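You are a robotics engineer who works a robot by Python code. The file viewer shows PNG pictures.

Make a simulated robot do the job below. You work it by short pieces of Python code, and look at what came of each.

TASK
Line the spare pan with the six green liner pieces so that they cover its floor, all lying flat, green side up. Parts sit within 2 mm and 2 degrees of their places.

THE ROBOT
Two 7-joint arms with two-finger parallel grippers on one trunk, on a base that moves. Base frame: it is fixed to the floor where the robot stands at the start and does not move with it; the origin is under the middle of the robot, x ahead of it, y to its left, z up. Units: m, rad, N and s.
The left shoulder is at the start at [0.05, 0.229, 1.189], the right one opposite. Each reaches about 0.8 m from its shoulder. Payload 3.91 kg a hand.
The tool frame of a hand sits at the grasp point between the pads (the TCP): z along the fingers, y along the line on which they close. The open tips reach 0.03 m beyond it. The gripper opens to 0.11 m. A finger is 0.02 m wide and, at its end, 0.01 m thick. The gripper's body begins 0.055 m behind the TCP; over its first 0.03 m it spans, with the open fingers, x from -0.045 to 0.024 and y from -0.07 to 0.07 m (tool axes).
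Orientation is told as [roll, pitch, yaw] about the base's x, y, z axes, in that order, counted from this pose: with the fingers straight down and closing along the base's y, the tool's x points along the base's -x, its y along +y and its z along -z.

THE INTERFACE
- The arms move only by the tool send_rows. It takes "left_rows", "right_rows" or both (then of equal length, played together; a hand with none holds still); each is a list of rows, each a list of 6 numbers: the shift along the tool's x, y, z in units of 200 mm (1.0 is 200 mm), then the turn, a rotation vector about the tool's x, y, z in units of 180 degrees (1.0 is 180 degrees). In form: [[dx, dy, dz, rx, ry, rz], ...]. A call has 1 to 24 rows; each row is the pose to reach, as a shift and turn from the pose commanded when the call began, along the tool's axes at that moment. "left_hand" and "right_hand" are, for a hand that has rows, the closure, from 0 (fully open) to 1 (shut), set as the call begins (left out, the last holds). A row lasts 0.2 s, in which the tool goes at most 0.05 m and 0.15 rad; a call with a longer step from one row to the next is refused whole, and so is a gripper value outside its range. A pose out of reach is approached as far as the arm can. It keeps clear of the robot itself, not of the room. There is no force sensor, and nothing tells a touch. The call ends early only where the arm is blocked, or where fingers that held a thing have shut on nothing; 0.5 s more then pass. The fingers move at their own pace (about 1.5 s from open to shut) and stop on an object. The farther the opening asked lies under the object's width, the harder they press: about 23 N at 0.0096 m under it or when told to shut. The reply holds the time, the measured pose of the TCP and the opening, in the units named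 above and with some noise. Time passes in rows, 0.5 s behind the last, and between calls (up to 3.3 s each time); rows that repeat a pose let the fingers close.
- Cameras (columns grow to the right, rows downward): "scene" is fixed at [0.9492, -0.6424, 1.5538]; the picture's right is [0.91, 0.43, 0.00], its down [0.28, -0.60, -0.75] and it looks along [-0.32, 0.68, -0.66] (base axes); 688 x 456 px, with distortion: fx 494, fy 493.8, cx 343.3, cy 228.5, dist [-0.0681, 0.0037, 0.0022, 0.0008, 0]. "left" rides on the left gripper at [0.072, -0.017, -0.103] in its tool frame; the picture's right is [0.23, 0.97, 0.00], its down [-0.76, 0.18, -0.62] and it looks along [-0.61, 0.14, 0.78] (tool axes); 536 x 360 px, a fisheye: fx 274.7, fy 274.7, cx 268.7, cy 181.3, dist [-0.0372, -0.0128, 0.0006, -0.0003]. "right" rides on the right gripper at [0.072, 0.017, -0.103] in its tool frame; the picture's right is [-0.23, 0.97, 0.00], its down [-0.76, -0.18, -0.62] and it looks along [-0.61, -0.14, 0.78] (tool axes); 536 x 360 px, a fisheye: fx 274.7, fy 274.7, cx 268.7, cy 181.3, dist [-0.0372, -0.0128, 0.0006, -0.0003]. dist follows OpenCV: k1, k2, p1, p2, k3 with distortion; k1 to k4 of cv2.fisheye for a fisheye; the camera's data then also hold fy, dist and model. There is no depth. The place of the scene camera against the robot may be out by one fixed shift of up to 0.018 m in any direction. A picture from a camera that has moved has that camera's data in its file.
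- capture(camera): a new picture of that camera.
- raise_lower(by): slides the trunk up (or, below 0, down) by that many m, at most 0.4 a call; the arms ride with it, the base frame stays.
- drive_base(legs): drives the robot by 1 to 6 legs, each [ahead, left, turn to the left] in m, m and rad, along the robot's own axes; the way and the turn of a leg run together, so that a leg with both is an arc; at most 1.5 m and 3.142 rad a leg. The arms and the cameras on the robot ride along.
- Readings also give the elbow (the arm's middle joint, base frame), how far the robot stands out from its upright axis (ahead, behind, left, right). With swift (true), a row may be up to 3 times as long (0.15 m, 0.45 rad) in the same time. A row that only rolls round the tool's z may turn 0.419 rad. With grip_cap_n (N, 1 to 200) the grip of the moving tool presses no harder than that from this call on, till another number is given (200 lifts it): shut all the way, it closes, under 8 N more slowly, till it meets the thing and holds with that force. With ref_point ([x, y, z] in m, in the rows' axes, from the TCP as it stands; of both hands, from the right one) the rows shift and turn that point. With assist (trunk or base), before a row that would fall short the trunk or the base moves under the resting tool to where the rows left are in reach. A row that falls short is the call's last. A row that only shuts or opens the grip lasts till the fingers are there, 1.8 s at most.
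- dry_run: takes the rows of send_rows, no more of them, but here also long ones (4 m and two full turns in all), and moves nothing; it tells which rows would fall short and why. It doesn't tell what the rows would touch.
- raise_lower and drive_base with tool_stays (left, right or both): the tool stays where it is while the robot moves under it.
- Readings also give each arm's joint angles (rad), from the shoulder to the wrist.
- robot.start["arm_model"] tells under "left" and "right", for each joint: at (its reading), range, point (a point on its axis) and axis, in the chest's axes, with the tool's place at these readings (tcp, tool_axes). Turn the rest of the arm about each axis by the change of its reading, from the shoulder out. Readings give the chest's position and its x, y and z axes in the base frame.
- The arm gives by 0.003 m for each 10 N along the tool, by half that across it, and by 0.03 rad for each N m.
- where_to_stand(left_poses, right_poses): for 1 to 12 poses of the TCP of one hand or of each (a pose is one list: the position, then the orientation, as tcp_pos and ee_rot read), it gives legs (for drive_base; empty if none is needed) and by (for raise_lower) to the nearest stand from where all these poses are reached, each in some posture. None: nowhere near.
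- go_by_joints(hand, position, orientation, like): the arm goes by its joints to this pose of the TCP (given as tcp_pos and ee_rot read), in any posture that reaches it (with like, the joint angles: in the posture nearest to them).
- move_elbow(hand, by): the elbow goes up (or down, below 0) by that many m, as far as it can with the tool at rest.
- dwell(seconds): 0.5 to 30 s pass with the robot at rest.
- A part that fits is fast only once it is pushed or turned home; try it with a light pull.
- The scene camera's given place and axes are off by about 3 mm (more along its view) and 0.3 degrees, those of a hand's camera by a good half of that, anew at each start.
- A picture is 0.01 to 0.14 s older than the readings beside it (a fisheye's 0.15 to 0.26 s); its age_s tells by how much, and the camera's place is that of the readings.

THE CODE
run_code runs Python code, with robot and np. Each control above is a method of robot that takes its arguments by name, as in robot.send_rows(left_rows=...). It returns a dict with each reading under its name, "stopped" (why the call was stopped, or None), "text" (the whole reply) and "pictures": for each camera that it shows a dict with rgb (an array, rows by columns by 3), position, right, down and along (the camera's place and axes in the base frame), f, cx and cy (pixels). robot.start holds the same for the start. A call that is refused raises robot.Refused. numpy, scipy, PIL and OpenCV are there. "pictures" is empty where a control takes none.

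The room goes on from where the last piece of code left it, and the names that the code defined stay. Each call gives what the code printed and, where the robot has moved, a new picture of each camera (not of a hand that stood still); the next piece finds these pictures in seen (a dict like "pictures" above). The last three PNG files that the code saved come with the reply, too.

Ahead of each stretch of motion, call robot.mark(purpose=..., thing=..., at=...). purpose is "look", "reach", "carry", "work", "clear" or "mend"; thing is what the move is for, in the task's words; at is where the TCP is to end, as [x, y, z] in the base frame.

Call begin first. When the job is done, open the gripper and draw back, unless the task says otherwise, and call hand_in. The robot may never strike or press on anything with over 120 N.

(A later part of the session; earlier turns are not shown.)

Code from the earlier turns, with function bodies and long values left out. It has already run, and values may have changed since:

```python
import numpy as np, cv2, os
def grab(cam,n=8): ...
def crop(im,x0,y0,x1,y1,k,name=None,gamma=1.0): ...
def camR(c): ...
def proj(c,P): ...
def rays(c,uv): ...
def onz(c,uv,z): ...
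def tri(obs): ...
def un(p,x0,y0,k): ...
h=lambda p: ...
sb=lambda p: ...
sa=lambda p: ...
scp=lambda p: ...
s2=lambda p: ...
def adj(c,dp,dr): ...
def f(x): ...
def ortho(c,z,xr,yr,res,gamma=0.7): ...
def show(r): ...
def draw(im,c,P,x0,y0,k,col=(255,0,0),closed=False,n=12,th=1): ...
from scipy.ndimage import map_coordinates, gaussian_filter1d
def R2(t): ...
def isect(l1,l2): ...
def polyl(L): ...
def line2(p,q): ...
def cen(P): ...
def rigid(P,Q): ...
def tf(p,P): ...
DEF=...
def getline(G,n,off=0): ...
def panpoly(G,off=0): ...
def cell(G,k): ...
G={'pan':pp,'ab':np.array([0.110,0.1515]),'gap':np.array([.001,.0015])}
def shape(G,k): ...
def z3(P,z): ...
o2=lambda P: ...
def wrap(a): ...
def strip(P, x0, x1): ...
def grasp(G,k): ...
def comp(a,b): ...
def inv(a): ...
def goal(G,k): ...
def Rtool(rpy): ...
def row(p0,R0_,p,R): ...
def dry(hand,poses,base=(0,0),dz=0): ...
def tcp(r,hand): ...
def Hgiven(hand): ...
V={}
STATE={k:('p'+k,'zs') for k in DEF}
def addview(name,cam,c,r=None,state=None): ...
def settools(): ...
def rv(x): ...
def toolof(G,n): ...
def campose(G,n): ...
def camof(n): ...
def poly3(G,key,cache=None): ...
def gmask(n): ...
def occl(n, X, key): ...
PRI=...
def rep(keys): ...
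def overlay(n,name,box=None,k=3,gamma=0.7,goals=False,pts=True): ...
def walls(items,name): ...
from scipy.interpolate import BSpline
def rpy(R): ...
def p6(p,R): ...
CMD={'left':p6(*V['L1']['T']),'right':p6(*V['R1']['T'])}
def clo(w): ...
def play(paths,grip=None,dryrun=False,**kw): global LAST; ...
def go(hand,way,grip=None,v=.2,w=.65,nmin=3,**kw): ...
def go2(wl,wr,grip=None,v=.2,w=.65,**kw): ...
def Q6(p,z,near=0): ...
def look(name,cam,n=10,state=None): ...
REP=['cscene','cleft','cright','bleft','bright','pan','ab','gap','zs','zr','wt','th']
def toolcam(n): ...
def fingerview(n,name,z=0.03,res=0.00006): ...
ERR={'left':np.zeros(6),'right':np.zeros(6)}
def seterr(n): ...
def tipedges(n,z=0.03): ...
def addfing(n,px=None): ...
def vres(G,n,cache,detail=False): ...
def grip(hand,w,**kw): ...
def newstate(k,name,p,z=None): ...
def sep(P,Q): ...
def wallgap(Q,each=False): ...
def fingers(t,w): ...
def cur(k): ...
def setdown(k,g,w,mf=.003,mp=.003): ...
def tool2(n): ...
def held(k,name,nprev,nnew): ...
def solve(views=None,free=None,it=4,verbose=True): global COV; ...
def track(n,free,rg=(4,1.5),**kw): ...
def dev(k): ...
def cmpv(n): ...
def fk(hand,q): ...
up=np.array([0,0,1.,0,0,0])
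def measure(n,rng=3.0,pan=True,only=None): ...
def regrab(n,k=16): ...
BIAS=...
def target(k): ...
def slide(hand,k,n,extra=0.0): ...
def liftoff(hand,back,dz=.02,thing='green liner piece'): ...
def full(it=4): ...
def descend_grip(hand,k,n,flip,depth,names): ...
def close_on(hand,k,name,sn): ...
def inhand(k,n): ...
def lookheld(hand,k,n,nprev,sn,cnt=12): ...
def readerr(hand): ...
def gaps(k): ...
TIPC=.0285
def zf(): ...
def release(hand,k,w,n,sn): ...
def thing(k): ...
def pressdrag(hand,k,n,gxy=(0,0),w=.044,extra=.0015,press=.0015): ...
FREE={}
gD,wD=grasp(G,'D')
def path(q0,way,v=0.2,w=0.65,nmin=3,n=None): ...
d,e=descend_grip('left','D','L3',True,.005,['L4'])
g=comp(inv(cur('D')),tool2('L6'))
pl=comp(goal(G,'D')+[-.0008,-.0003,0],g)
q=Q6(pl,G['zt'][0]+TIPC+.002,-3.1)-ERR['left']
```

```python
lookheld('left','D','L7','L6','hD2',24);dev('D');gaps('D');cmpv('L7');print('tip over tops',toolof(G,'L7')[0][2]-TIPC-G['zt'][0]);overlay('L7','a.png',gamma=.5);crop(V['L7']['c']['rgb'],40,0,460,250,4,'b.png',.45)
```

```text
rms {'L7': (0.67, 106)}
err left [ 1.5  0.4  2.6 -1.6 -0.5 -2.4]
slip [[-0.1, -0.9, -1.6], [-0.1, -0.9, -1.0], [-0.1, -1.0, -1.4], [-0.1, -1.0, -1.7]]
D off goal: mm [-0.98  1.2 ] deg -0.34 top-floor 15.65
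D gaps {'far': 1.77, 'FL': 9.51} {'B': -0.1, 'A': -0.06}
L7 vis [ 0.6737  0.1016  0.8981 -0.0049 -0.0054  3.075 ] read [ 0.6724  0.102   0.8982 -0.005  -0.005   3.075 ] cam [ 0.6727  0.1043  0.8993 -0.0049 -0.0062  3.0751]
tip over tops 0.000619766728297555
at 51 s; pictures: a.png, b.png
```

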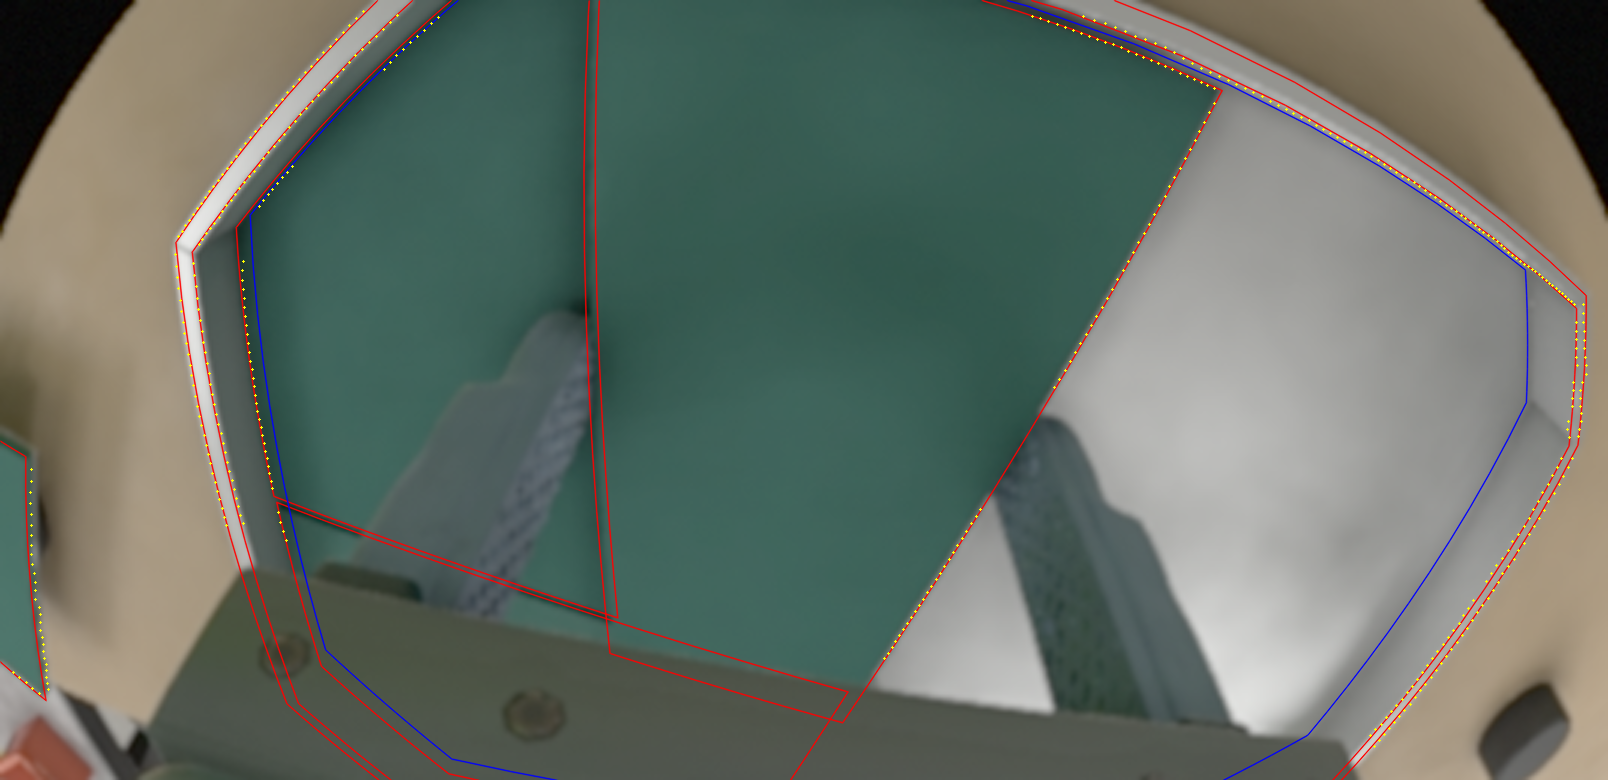

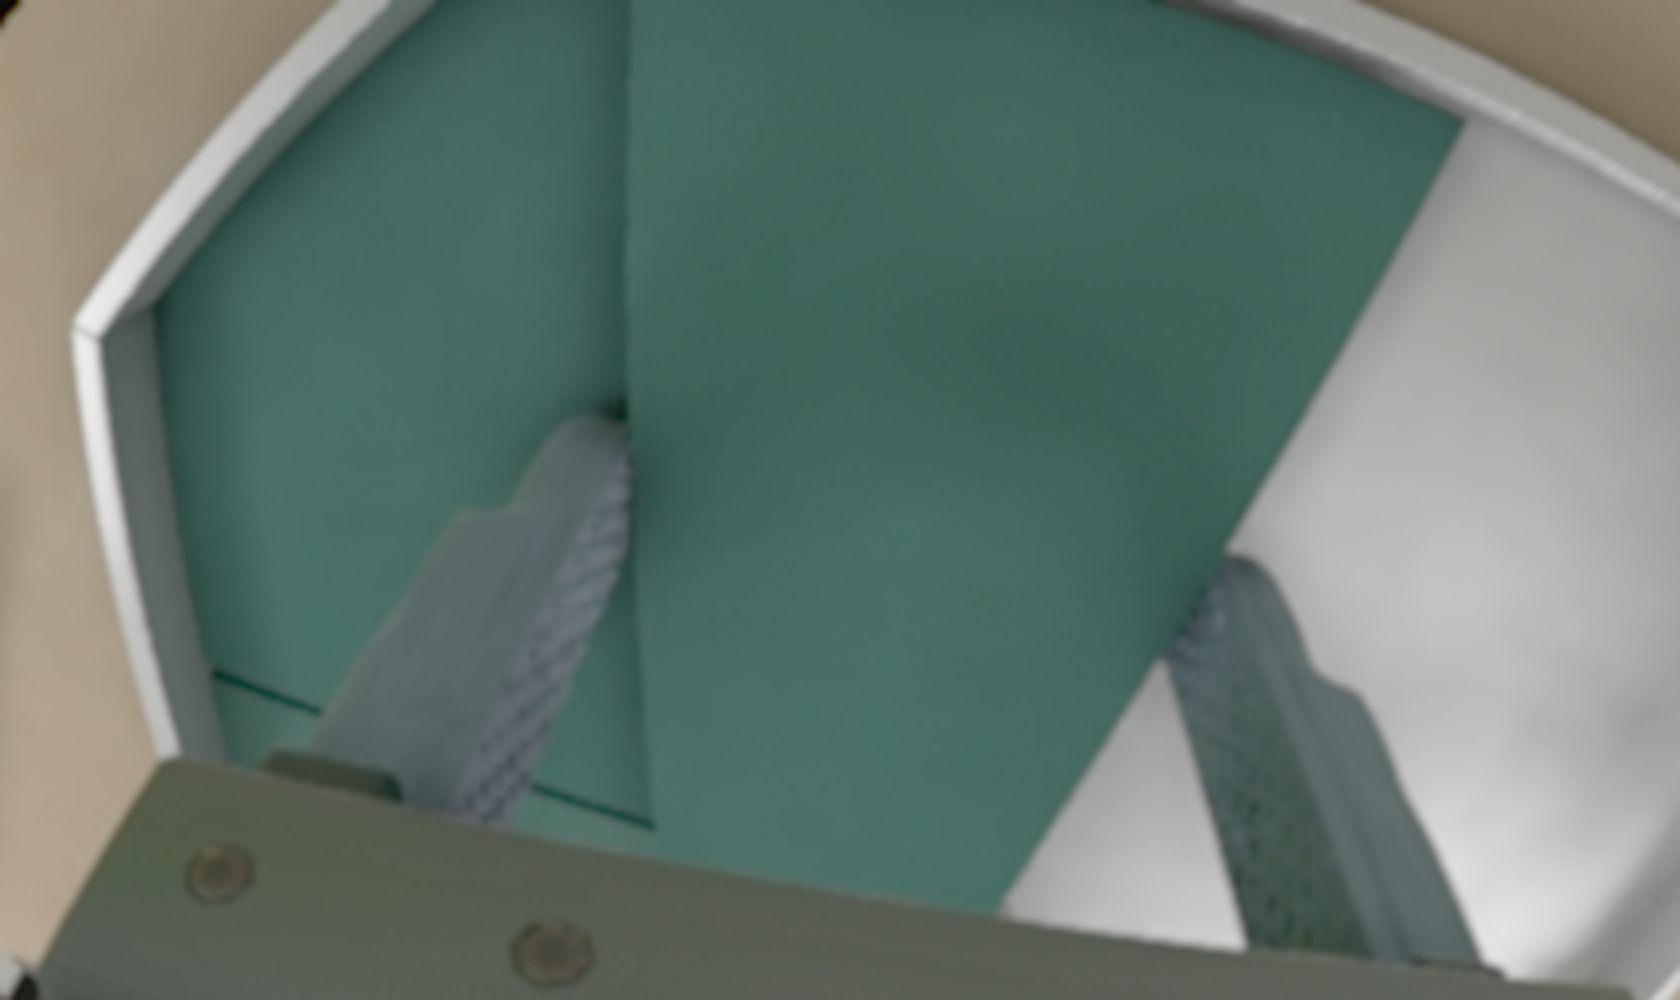

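```python
def inside(P,Q,mg):
    E=np.roll(P,-1,0)-P;N=np.c_[E[:,1],-E[:,0]]/np.linalg.norm(E[:,:2],axis=1)[:,None]
    return ((Q[:,None,:2]-P[None,:,:2])*N).sum(2).max(1)<mg
_occl=occl
def occl(n,X,key):
    hid=_occl(n,X,key)
    if len(key)>1:
        c=campose(G,n)[0];z=G['zt'][0];Y=X+(c-X)*((z-X[:,2])/(c[2]-X[:,2]))[:,None]
        for k,st in V[n]['state'].items():
            if st and k!=key[0] and st[1]=='zt':hid|=inside(poly3(G,(k,)+st),Y,.005)
        if X[:,2].mean()<G['zr'][0]+.002:
            ri=poly3(G,('rimi',))
            if inside(ri,X,.003).all():hid|=~inside(ri,X,-.005)
    return hid
for n in V:
    if n not in('R6',) and not V[n].get('out'):measure(n,1.5)
def rigidhold(hand,k,n,nref,sn):
    for r in(3,1.5):
        held(k,sn,nref,n);V[n]['skip']=[k];measure(n,r);solve([n],['v'+n],verbose=r<2)
    held(k,sn,nref,n);keep=V[n]['obs'];V[n]['skip']=[];measure(n,2,pan=False,only=[k]);print('held edge residuals px',[(d[1],d[3].mean().round(2)) for d in vres(G,n,{},True)]);V[n]['obs']=keep;seterr(n)
rigidhold('left','D','L7','L5','hD2');full();rigidhold('left','D','L7','L5','hD2');rep(REP+['zt']);dev('A');dev('B');dev('D');gaps('D');print('tip over tops',toolof(G,'L7')[0][2]-TIPC-G['zt'][0])
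for n in('L6','L7','R19'):
    print(n,[(d[0],d[1],float(d[3].mean().round(2))) for d in vres(G,n,{},True)])
overlay('L7','a.png',gamma=.5)
```

```text
rms {'L7': (0.72, 77)}
held edge residuals px [(3, np.float64(-0.41))]
err left [ 1.4  0.4  2.6 -1.5 -0.9 -3.1]
rms {'L7': (0.78, 83)}
held edge residuals px [(3, np.float64(-0.2))]
err left [ 1.   1.1  2.8 -0.7 -0.9 -5. ]
cscene [ 6.15 -6.67  3.95 -3.49  6.    1.01] +- [0.]
cleft [-3.2   0.56  1.54  0.22  0.64 -1.6 ] +- [0.]
cright [-2.8   0.08  0.19  2.05 -1.41 -2.7 ] +- [0.]
bleft [-288.9    33.07  428.21] +- [0.]
bright [-177.18  165.81  390.62] +- [0.]
pan [640.5   70.91 -32.56] +- [0.]
ab [110.31 150.61] +- [0.]
gap [0.81 1.3 ] +- [0.]
zs [882.5] +- [0.]
zr [883.62] +- [0.]
wt [4.51] +- [0.]
th [6.22] +- [0.]
zt [869.06] +- [0.]
A off goal: mm [0.08 0.42] deg -0.07 top-floor 6.0
B off goal: mm [-0.29 -0.07] deg 0.11 top-floor 6.0
D off goal: mm [-1.33  0.66] deg -0.5 top-floor 14.35
D gaps {'far': 1.76, 'FL': 9.96} {'B': -0.37, 'A': 0.45}
tip over tops 0.0007280133258710242
L6 [('A', 0, -0.0), ('D', 0, 0.0), ('D', 1, 0.0), ('D', 3, 0.0), ('F', 0, -0.06), ('F', 1, 0.02), ('rimo', 2, -0.0), ('rimo', 3, -0.42), ('rimo', 4, 0.08), ('rimo', 5, -0.01), ('rimo', 6, -0.02), ('rimi', 2, 0.16), ('rimi', 3, 0.1), ('rimi', 4, -1.12), ('rimi', 5, -0.04), ('rimi', 6, 0.0)]
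L7 [('F', 0, -0.3), ('F', 4, -0.13), ('rimo', 2, 0.05), ('rimo', 3, -1.01), ('rimo', 4, 0.77), ('rimo', 5, -0.05), ('rimo', 6, 0.06), ('rimi', 2, 0.02), ('rimi', 3, -0.01), ('rimi', 4, -0.85), ('rimi', 5, -0.14), ('rimi', 6, -0.0)]
R19 [('A', 0, -0.0), ('B', 3, -0.0), ('B', 4, 0.0), ('E', 0, 0.06), ('E', 3, 0.04), ('E', 4, -0.01), ('F', 0, 0.1), ('F', 1, -0.01), ('F', 2, 0.03), ('rimo', 2, 0.03), ('rimo', 3, 0.11), ('rimo', 4, -0.07), ('rimo', 5, -0.05), ('rimo', 6, -0.04), ('rimi', 2, -0.12), ('rimi', 3, 0.05), ('rimi', 4, 0.03), ('rimi', 5, 0.1), ('rimi', 6, 0.14)]
at 51 s; pictures: a.png
```

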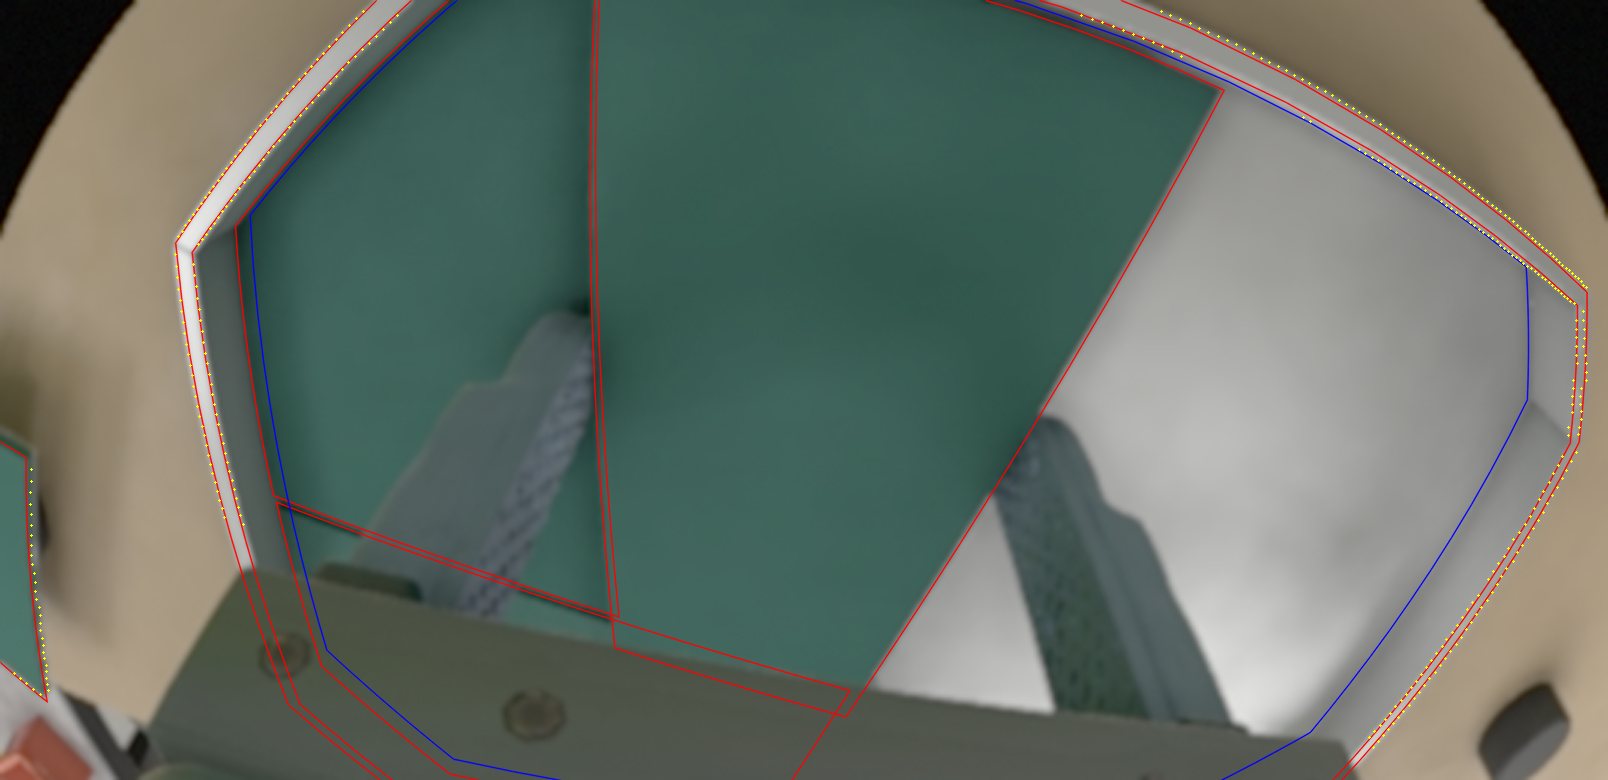

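```python
def rigidhold(hand,k,n,nref,sn,skip=()):
    for r in(3,1.5):
        held(k,sn,nref,n);V[n]['skip']=[k]+list(skip);measure(n,r);solve([n],['v'+n],verbose=r<2)
    held(k,sn,nref,n);keep=V[n]['obs'];V[n]['skip']=[];measure(n,2,pan=False,only=[k]);print('held edge residuals px',[(d[1],float(d[3].mean().round(2))) for d in vres(G,n,{},True)]);V[n]['obs']=keep;V[n]['skip']=[k]+list(skip);seterr(n)
def resid(n): print(n,[(d[0],d[1],float(d[3].mean().round(2))) for d in vres(G,n,{},True)])
SK=[('rimi',4),('rimi',3),('rimi',2)];V['L6']['skip']=SK;measure('L6',1.5)
rigidhold('left','D','L7','L5','hD2',SK);full();rigidhold('left','D','L7','L5','hD2',SK);resid('L6');resid('L7');dev('D');gaps('D')
t=tool2('L7');t2=comp(goal(G,'D')+[-.0002,-.0001,0],comp(inv(cur('D')),t));d=t2-t;d[2]=wrap(d[2]);print(d*1000)
assert np.abs(d[:2]).max()<.003
go('left',[CMD['left']+[d[0],d[1],.0003,0,0,d[2]]],v=.025)
look('L8','left',24);q=CMD['left']+ERR['left'];G['vL8']=np.r_[q[:3]-V['L8']['T'][0],0,0,0]
rigidhold('left','D','L8','L5','hD3',SK);resid('L8');dev('D');gaps('D');print('tip over tops',toolof(G,'L8')[0][2]-TIPC-G['zt'][0]);overlay('L8','a.png',gamma=.5)
```

```text
rms {'L7': (0.82, 63)}
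held edge residuals px [(3, -0.17)]
err left [ 0.8  1.2  2.8  0.1 -0.  -6.7]
rms {'L7': (0.71, 63)}
held edge residuals px [(3, -0.19)]
err left [ 0.8  1.1  2.9 -0.5 -0.3 -5.7]
L6 [('A', 0, 0.01), ('D', 0, 0.0), ('D', 1, 0.0), ('D', 3, 0.0), ('F', 0, -0.03), ('F', 1, -0.13), ('rimo', 2, 0.04), ('rimo', 3, -0.34), ('rimo', 4, 0.01), ('rimo', 5, 0.02), ('rimo', 6, -0.04), ('rimi', 5, -0.01), ('rimi', 6, -0.0)]
L7 [('F', 0, -0.31), ('F', 4, -0.17), ('rimo', 2, 0.08), ('rimo', 3, -1.12), ('rimo', 4, 0.1), ('rimo', 5, -0.07), ('rimo', 6, 0.07), ('rimi', 5, -0.16), ('rimi', 6, 0.04)]
D off goal: mm [-1.57  0.69] deg -0.59 top-floor 14.34
D gaps {'far': 1.93, 'FL': 10.0} {'B': -0.81, 'A': 0.17}
[ 1.3654 -0.8897 10.3473]
{"left joints allow a turn about the tool's z of": [1.222, -4.887]}
left t 51.8 n 4 at [ 0.6733  0.1013  0.8972 -0.009  -0.007   3.083 ] err [-0.3  1.   1.4 -5.8 -2.1 -4.8] w 0.0768 elbow [0.6381, 0.3932, 1.1399] q [1.407, 0.463, -1.731, 1.936, 1.354, -1.417, -1.693] chest z 1.1906
rms {'L8': (0.63, 62)}
held edge residuals px [(3, -0.52)]
err left [-0.   1.2  1.8 -5.9 -1.8 -6.2]
L8 [('F', 0, -0.28), ('F', 4, -0.17), ('rimo', 2, 0.1), ('rimo', 3, -1.43), ('rimo', 4, 0.07), ('rimo', 5, -0.06), ('rimo', 6, 0.06), ('rimi', 5, -0.12), ('rimi', 6, 0.03)]
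D off goal: mm [-1.02  0.16] deg -0.02 top-floor 13.6
D gaps {'far': 1.82, 'FL': 9.81} {'B': 0.26, 'A': 1.29}
tip over tops 0.00011637825376797917
at 52 s; pictures: scene, a.png
```

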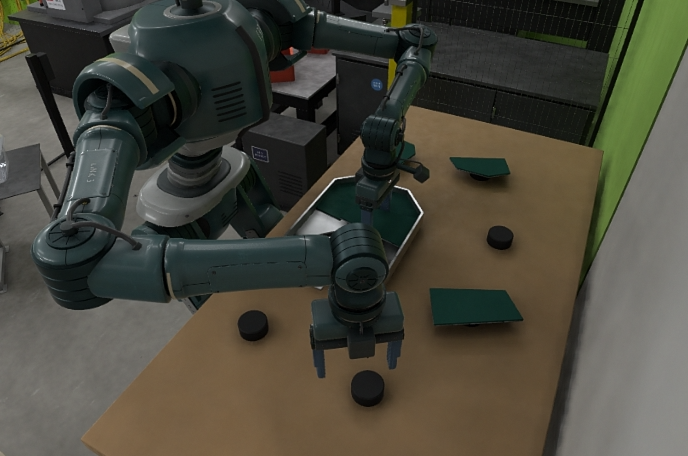

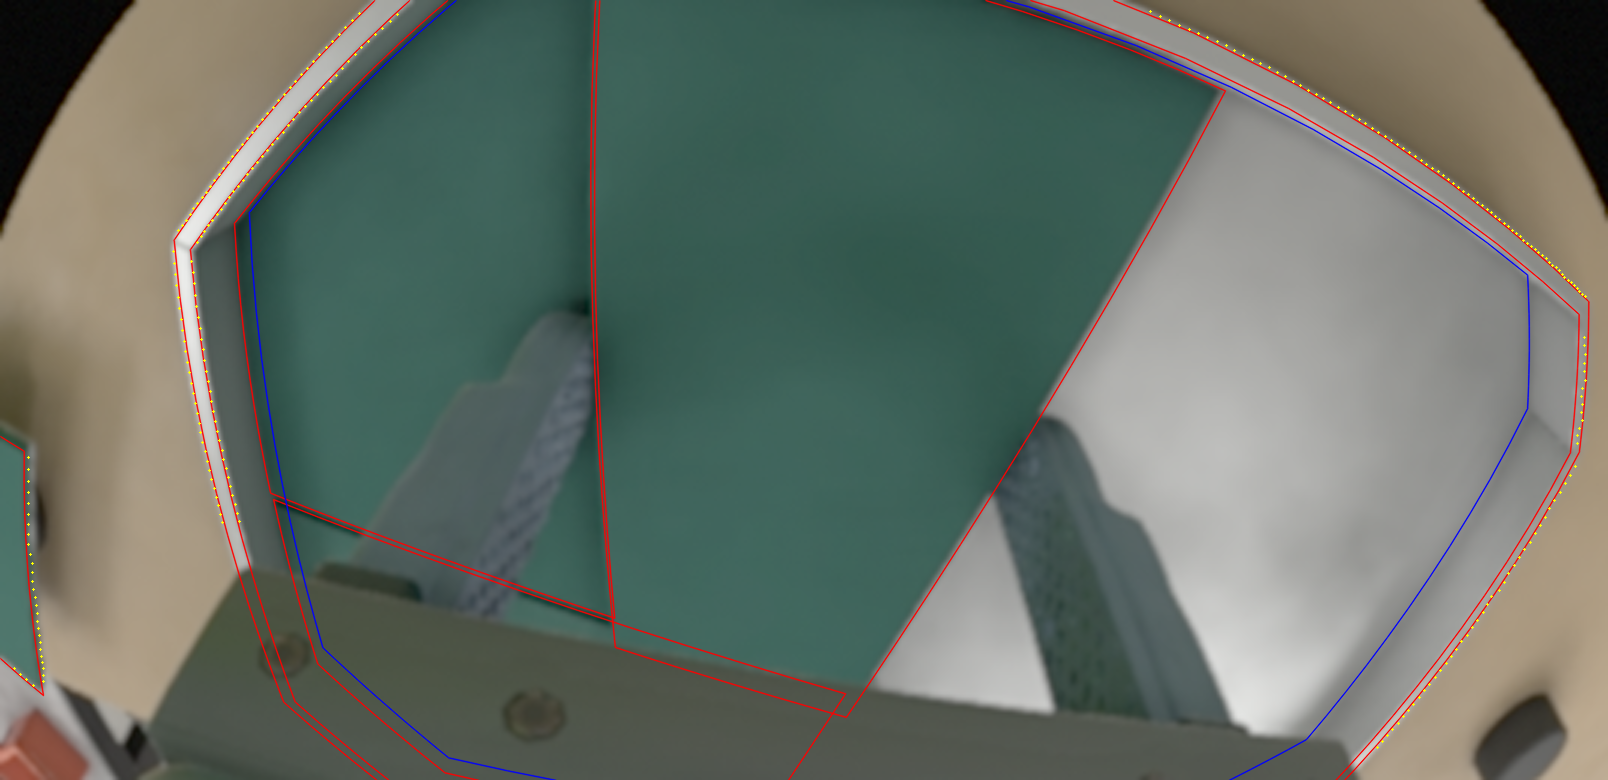

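```python
play({'left':np.array([CMD['left']+[.0008,-.0002,.0003,0,0,0]]*2)})
STATE['D']=('hD3','zs');G['hD3'][:2]+=[.0008,-.0002];V['L8']['out']=True
grip('left',.084)
```

```text
{"left joints allow a turn about the tool's z of": [1.222, -4.887]}
left t 52.3 n 2 at [ 0.6741  0.101   0.898  -0.009  -0.007   3.083 ] err [-0.3  0.9  1.9 -5.8 -2.1 -4.8] w 0.0768 elbow [0.6381, 0.3932, 1.1399] q [1.407, 0.461, -1.73, 1.93, 1.356, -1.417, -1.698] chest z 1.1906
{"left joints allow a turn about the tool's z of": [1.222, -4.887]}
left t 52.9 n 1 at [ 0.674   0.1011  0.8982 -0.001  -0.003   3.085 ] err [-0.4  1.   2.1  2.2  1.9 -2.8] w 0.084 elbow [0.6344, 0.3947, 1.1402] q [1.407, 0.466, -1.73, 1.937, 1.349, -1.41, -1.696] chest z 1.1906
at 53 s; pictures: scene, left
```

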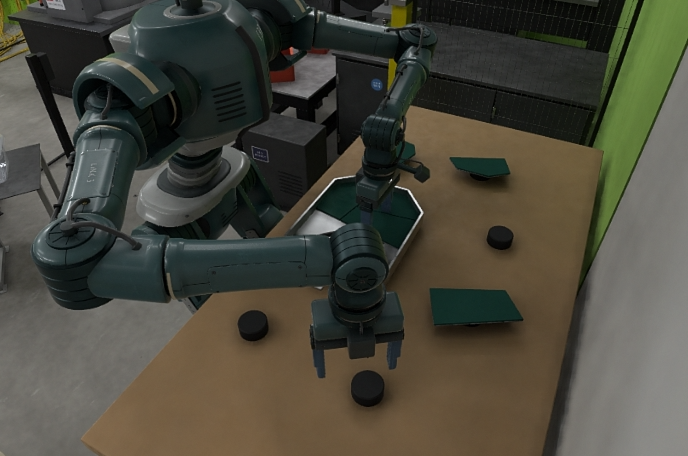

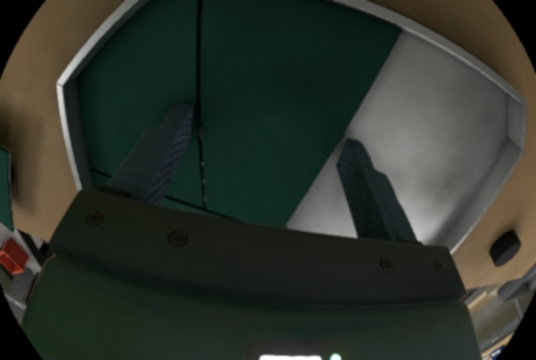

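```python
newstate('D','sD1',cur('D'),'zt');look('L9','left',24);V['L9']['skip']=SK+[('rimo',3)];track('L9',['sD1'],rg=(4,1.5));resid('L9');dev('D');gaps('D');overlay('L9','a.png',gamma=.5);crop(V['L9']['c']['rgb'],40,0,460,250,4,'b.png',.45)
crop(grab('scene',8)['rgb'],280,160,440,260,9,'c.png',.5)
```

```text
rms {'L9': (0.51, 66)}
err left [ 0.4  0.7  1.8  2.8  0.5 -6.1]
L9 [('D', 3, -0.0), ('F', 0, -0.21), ('F', 4, -0.16), ('rimo', 2, -0.0), ('rimo', 4, 0.05), ('rimo', 5, -0.07), ('rimo', 6, 0.06), ('rimi', 5, -0.11), ('rimi', 6, 0.06)]
D off goal: mm [-0.51 -1.44] deg -0.4 top-floor 6.0
D gaps {'far': 0.96, 'FL': 10.53} {'B': 0.88, 'A': 2.61}
at 53 s; pictures: a.png, b.png, c.png
```

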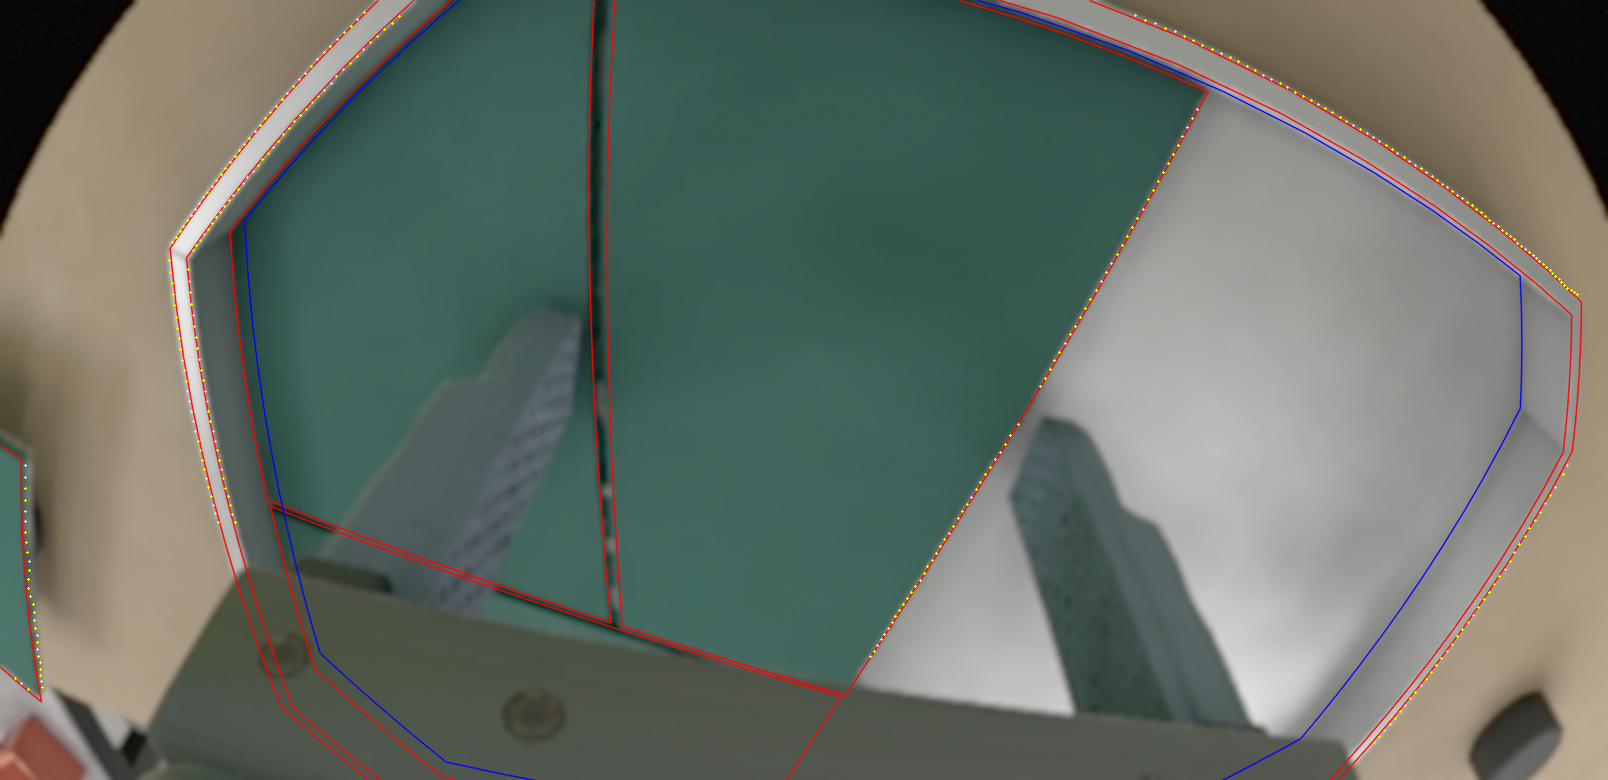

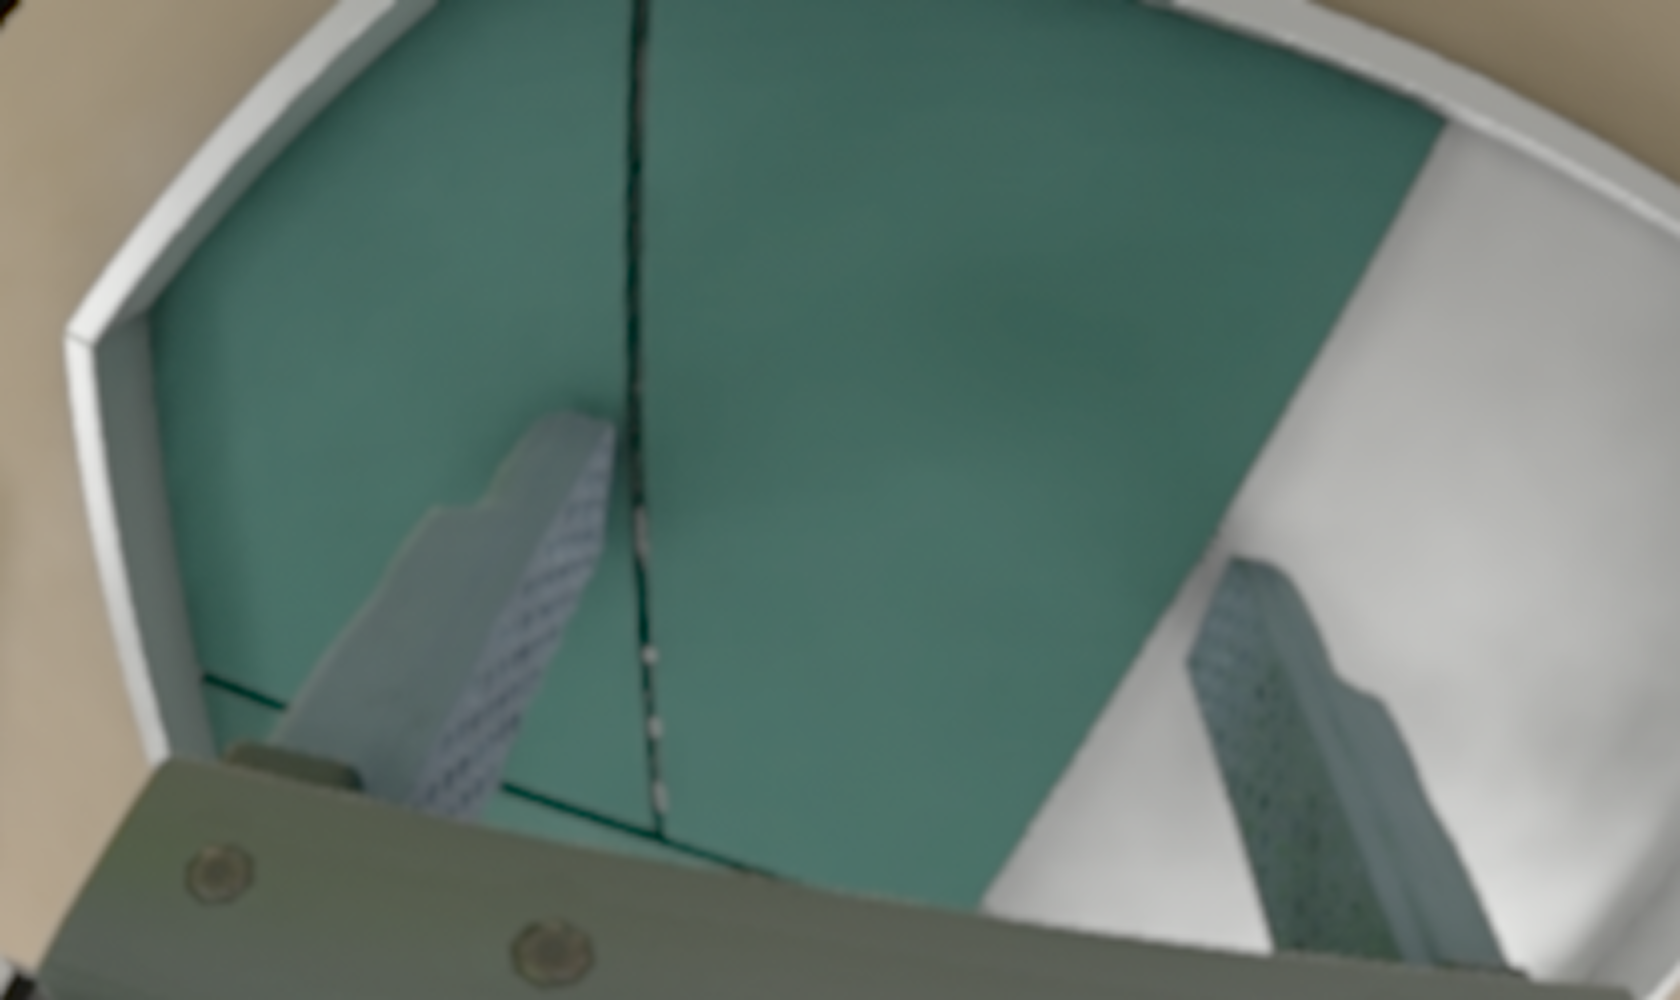

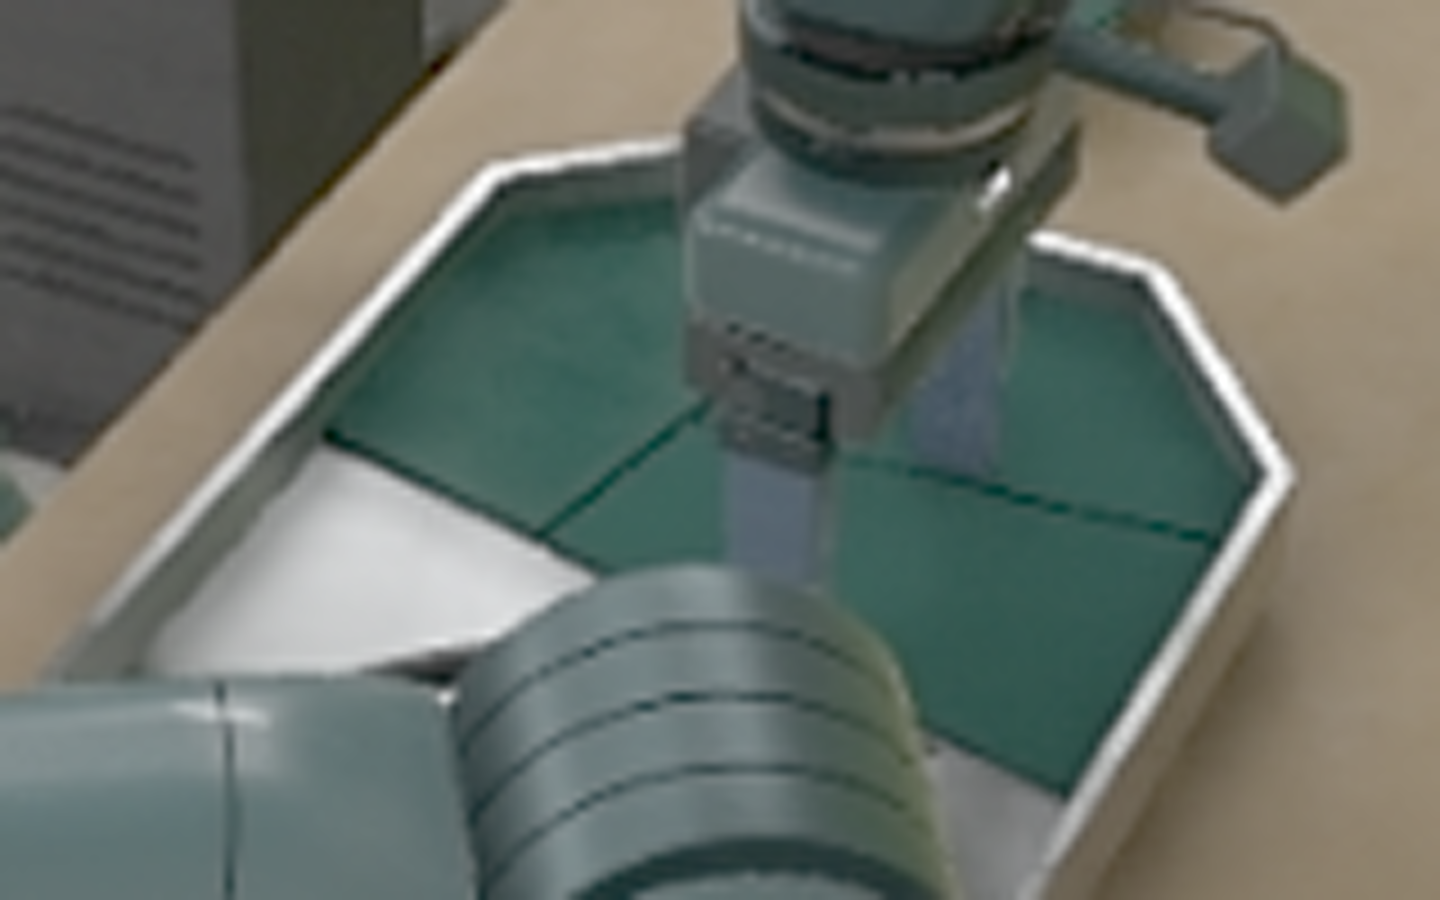

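```python
def seams(n,rng=2.5):
    v=V[n];c=camof(n);m=gmask(n);im=c['rgb'];Rc=camR(c);out=[];ks=[k for k,st in v['state'].items() if st and st[1]=='zt']
    for k1 in ks:
      for k2 in ks:
        for i,nm in enumerate(DEF[k1]):
            if '-'+nm not in DEF[k2]:continue
            j=DEF[k2].index('-'+nm);K1=(k1,)+v['state'][k1];K2=(k2,)+v['state'][k2];P=poly3(G,K1);Q=poly3(G,K2)
            a=P[i];e=P[(i+1)%len(P)]-a;L=np.linalg.norm(e);e=e/L;nn=np.array([e[1],-e[0],0])
            t0=max(0,(Q[(j+1)%len(Q)]-a)@e)+.005;t1=min(L,(Q[j]-a)@e)-.005;gp=((Q[j]+Q[(j+1)%len(Q)])/2-a)@nn
            if t1-t0<.01 or gp>.004:continue
            X=a+nn*gp/2+np.arange(t0,t1,.0007)[:,None]*e
            uv=proj(c,X);tg=proj(c,X+e*1e-4)-uv;tg/=np.linalg.norm(tg,axis=1)[:,None];nr=np.c_[tg[:,1],-tg[:,0]]
            sc=np.abs(((proj(c,X+nn*1e-3)-uv)*nr).sum(1))
            ok=~_occl(n,X,K1)&((X-c['position'])@Rc[:,2]>0.01)
            for o in(-5,0,5):
                q=uv+nr*o;ok&=map_coordinates(m,[q[:,1],q[:,0]],order=0,cval=0)>0
            if ok.sum()<12:continue
            ss=np.arange(-6,6.01,.25);D=[];pts=[];ws=[]
            for I in np.array_split(np.where(ok)[0],int(np.clip(ok.sum()//16,1,8))):
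                q=uv[I,None]+nr[I,None]*ss[None,:,None]
                pr=np.median(map_coordinates(im[...,1],[q[...,1],q[...,0]],order=1,mode='nearest')-.6*map_coordinates(im[...,0],[q[...,1],q[...,0]],order=1,mode='nearest'),0)
                bg=np.interp(ss,[-5.5,5.5],[pr[:5].mean(),pr[-5:].mean()]);df=1-pr/bg
                if df.max()<.12:continue
                wv=np.clip(df-.3*df.max(),0,None);s=(wv*ss).sum()/wv.sum()
                if abs(s)>rng:continue
                p=uv[I]+nr[I]*s;d=(rays(c,p)@Rc).mean(0);D.append(d/np.linalg.norm(d));pts.append(p);ws.append((df>df.max()/2).sum()*.25/sc[I].mean())
            if D:out.append(dict(K1=K1,i=i,K2=K2,j=j,D=np.array(D),pt=np.vstack(pts),w=np.round(ws,1)))
    v['seam']=out
    v['obs']=[o for o in v['obs'] if len(o['D'])]+[dict(key=K,i=0,dz=0,D=np.zeros((0,3)),sg=1,pt=o['pt']) for o in out for K in(o['K1'],o['K2'])]
def sres(G,n,cache):
    p,R=campose(G,n);out=[]
    for o in V[n].get('seam',[]):
        r=[]
        for K,i in((o['K1'],o['i']),(o['K2'],o['j'])):
            P=poly3(G,K,cache);a=P[i]-p;b=P[(i+1)%len(P)]-p;N=np.array([a[1]*b[2]-a[2]*b[1],a[2]*b[0]-a[0]*b[2],a[0]*b[1]-a[1]*b[0]]);r.append(o['D']@(R.T@N)/np.sqrt(N@N))
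        out.append((r[0]-r[1])/2*V[n]['c']['f'])
    return out
_vres2=vres
def vres(G,n,cache,detail=False):
    r=_vres2(G,n,cache,detail);s=sres(G,n,cache) if V[n].get('seam') else []
    if detail:return [d for d in r if len(d[3])]+[(o['K1'][0]+'|'+o['K2'][0],o['w'].tolist(),0,x) for o,x in zip(V[n].get('seam',[]),s)]
    return np.concatenate([r]+[x/.2 for x in s])
_measure=measure
def measure(n,rng=3.0,pan=True,only=None):
    _measure(n,rng,pan,only)
    if only is None: seams(n,max(rng,2.5))
def rigidhold(hand,k,n,nref,sn,skip=()):
    for r in(3,1.5):
        held(k,sn,nref,n);V[n]['skip']=[k]+list(skip);measure(n,r);solve([n],['v'+n],verbose=r<2)
    held(k,sn,nref,n);keep=V[n]['obs'];V[n]['skip']=[];measure(n,2,pan=False,only=[k]);print('held edge residuals px',[(d[1],float(d[3].mean().round(2))) for d in vres(G,n,{},True) if d[0]==k]);V[n]['obs']=keep;V[n]['skip']=[k]+list(skip);seterr(n)
newstate('A','sA4',cur('A'),'zt');PRI['sA4']=(cur('A').copy(),np.array([.0005,.0005,.005]));V['L9']['state']=dict(STATE)
for n in('L6','L7'):V[n]['skip']=V[n]['skip']+[('rimo',3)]
for n in('R18','R19','L6','L7','L9'):measure(n,1.5)
full(6);rep(REP+['zt']);[resid(n) for n in('R19','L6','L7','L9')];[dev(k) for k in 'ABD'];gaps('D');gaps('A');seterr('L9');overlay('L9','a.png',gamma=.5)
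```

```text
cscene [ 6.36 -6.85  4.28 -3.51  6.04  1.06] +- [0.99 0.85 0.9  0.53 0.68 0.94]
cleft [-3.15  0.81  1.55 -0.55 -0.69 -0.7 ] +- [0.24 0.15 0.14 0.81 1.   1.08]
cright [-2.81  0.08  0.19  2.08 -1.44 -2.78] +- [0.17 0.12 0.12 0.64 0.7  0.97]
bleft [-278.89   53.33  435.26] +- [54.04 74.27 32.44]
bright [-144.99  180.25  395.78] +- [64.37 64.38 28.59]
pan [640.5   71.02 -32.19] +- [0.28 0.27 0.96]
ab [110.25 150.47] +- [0.15 0.18]
gap [0.82 1.28] +- [0.16 0.16]
zs [882.42] +- [0.34]
zr [883.88] +- [0.33]
wt [4.5] +- [0.04]
th [6.11] +- [0.26]
zt [869.45] +- [0.36]
R19 [('A', 0, -0.0), ('B', 3, 0.01), ('B', 4, -0.02), ('E', 0, 0.04), ('E', 3, 0.05), ('E', 4, -0.0), ('F', 0, 0.14), ('F', 1, -0.01), ('F', 2, -0.02), ('rimo', 2, 0.07), ('rimo', 3, 0.04), ('rimo', 4, -0.13), ('rimo', 5, -0.01), ('rimo', 6, -0.04), ('rimi', 2, -0.08), ('rimi', 3, -0.02), ('rimi', 4, -0.04), ('rimi', 5, 0.14), ('rimi', 6, 0.12), ('B|A', [2.5, 2.5, 2.6, 2.3, 2.3, 2.3, 2.3], 0.03)]
L6 [('A', 0, 0.03), ('D', 0, 0.0), ('D', 1, 0.0), ('D', 3, 0.0), ('F', 0, 0.0), ('F', 1, 0.03), ('rimo', 2, -0.04), ('rimo', 4, -0.03), ('rimo', 5, 0.05), ('rimo', 6, -0.08), ('rimi', 5, 0.04), ('rimi', 6, -0.04), ('B|A', [3.3, 3.3], -0.28)]
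L7 [('F', 0, -0.28), ('F', 4, -0.13), ('rimo', 2, -0.03), ('rimo', 4, 0.05), ('rimo', 5, -0.05), ('rimo', 6, 0.05), ('rimi', 5, -0.12), ('rimi', 6, 0.02)]
L9 [('D', 3, -0.0), ('F', 0, -0.21), ('F', 4, -0.12), ('rimo', 2, -0.0), ('rimo', 4, 0.04), ('rimo', 5, -0.05), ('rimo', 6, 0.05), ('rimi', 5, -0.09), ('rimi', 6, 0.04), ('D|A', [2.3, 2.3, 2.2, 2.5, 2.5, 2.3, 2.4, 2.5], 0.0)]
A off goal: mm [0.11 0.35] deg -0.01 top-floor 6.0
B off goal: mm [-0.25  0.04] deg 0.1 top-floor 6.0
D off goal: mm [-3.75 -0.54] deg -0.36 top-floor 6.0
D gaps {'far': 4.27, 'FL': 12.44} {'B': -2.36, 'A': 1.46}
A gaps {'far': 0.73, 'FL': 0.51, 'left': 0.46} {'B': 1.52}
err left [ 0.4  1.2  1.8  2.8  1.3 -5.5]
at 53 s; pictures: a.png
```

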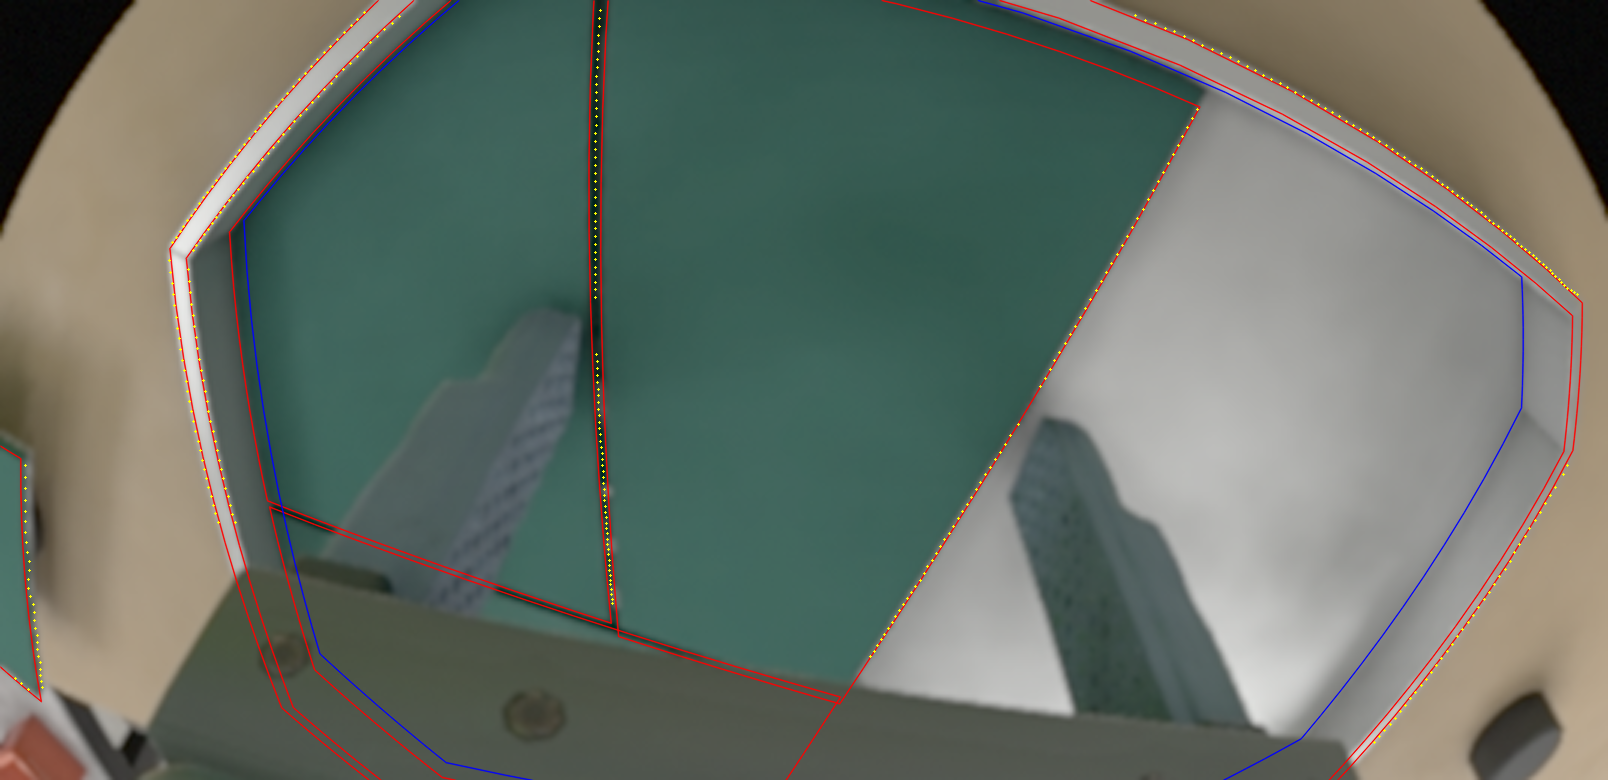

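```python
G['sD1']=goal(G,'D')+[-.0003,-.0012,-.006];PRI['sD1']=(G['sD1'].copy(),np.array([.0002,.003,.02]))
solve(['L9'],['vL9','sD1']);resid('L9');dev('D');gaps('D');seterr('L9')
BIAS['D']=[0,.0003,0]
robot.mark(purpose='work',thing=thing('D'),at=[float(x) for x in CMD['left'][:3]])
c0=CMD['left'].copy();t=tool2('L9');t2=comp(target('D'),comp(inv(cur('D')),t));d=t2-t;d[2]=wrap(d[2]);print(d*1000)
a=c0+[.006,0,0,0,0,0];a[2]=G['zt'][0]+TIPC-.0015-ERR['left'][2];b=a+[d[0],d[1]+.0004,0,0,0,d[2]]
play({'left':np.array([c0+up*.004])})
FREE['left']=ERR['left'].copy()
play({'left':np.array([(c0+a)/2+up*.005,a+up*.006,a+up*.005,a+up*.002,a,a,(a+b)/2,b,b])},{'left':.044})
```

```text
rms {'L9': (0.64, 74)}
L9 [('D', 3, 0.06), ('F', 0, -0.43), ('F', 4, -0.03), ('rimo', 2, -0.04), ('rimo', 4, 0.1), ('rimo', 5, -0.05), ('rimo', 6, -0.1), ('rimi', 5, -0.13), ('rimi', 6, -0.13), ('D|A', [2.3, 2.3, 2.2, 2.5, 2.5, 2.3, 2.4, 2.5], 0.4)]
D off goal: mm [-0.66 -1.56] deg -0.5 top-floor 6.0
D gaps {'far': 1.03, 'FL': 10.78} {'B': 0.79, 'A': 2.53}
err left [ 0.5  0.7  1.9  0.8  3.2 -6.9]
[0.6513 1.7801 8.8138]
{"left joints allow a turn about the tool's z of": [1.222, -4.887]}
left t 53.4 n 1 at [ 0.6741  0.1006  0.9011 -0.001  -0.003   3.085 ] err [-0.3  0.5  1.   2.2  1.9 -2.8] w 0.084 elbow [0.6377, 0.3972, 1.1414] q [1.41, 0.466, -1.724, 1.944, 1.354, -1.415, -1.693] chest z 1.1906
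{"left joints allow a turn about the tool's z of": [1.222, -4.887]}
left t 55.3 n 9 at [ 0.6819  0.1015  0.8987  0.001  -0.001   3.097 ] err [ 0.9 -0.7  4.1  4.2  3.9  0.4] w 0.0433 elbow [0.6381, 0.3936, 1.1399] q [1.405, 0.464, -1.723, 1.915, 1.353, -1.41, -1.707] chest z 1.1907
at 55 s; pictures: scene, left
```

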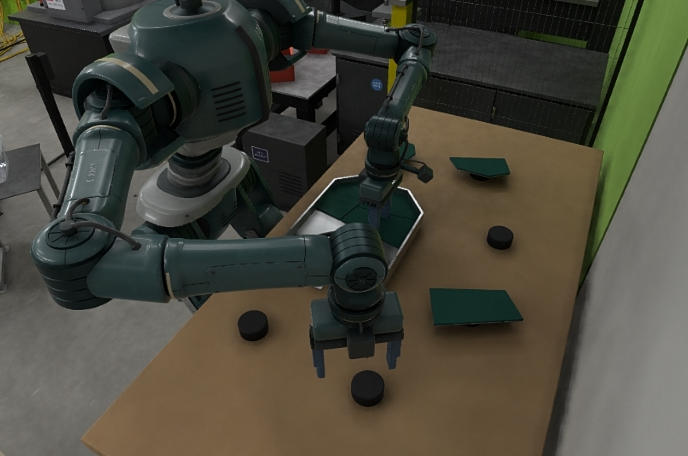

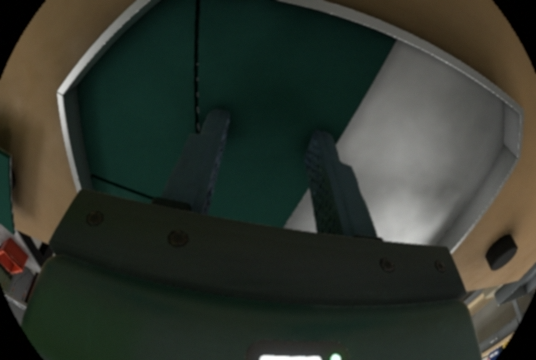

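```python
newstate('D','sD2',target('D'),'zt');PRI['sD2']=(G['sD2'].copy(),np.array([.0003,.003,.02]));ERR['left'][2]+=.0015
look('L10','left',24);V['L10']['skip']=SK+[('rimo',3)];track('L10',['sD2'],rg=(4,1.5));resid('L10');dev('D');gaps('D');cmpv('L10');print((ERR['left']-FREE['left'])*1000);overlay('L10','a.png',gamma=.5);crop(V['L10']['c']['rgb'],40,0,460,250,4,'b.png',.45)
```

```text
rms {'L10': (0.57, 70)}
err left [ 0.1 -1.6  3.3  3.4  1.3 -7.9]
L10 [('D', 3, 0.02), ('F', 0, -0.17), ('F', 4, -0.13), ('rimo', 2, -0.05), ('rimo', 4, 0.08), ('rimo', 5, -0.05), ('rimo', 6, 0.03), ('rimi', 5, -0.24), ('rimi', 6, -0.0), ('D|A', [2.1, 1.9, 2.0, 2.0, 1.9], 0.11)]
D off goal: mm [-0.3   0.13] deg -0.22 top-floor 6.0
D gaps {'far': 0.95, 'FL': 9.35} {'B': 0.93, 'A': 1.22}
L10 vis [ 0.6812  0.1007  0.8978  0.0001 -0.0036  3.0887] read [ 0.6819  0.1015  0.8987  0.001  -0.001   3.097 ] cam [ 0.6804  0.101   0.8983 -0.0005 -0.0018  3.0972]
[-0.3989 -2.2382  1.3925  2.622  -1.8947 -1.0297]
at 55 s; pictures: a.png, b.png
```

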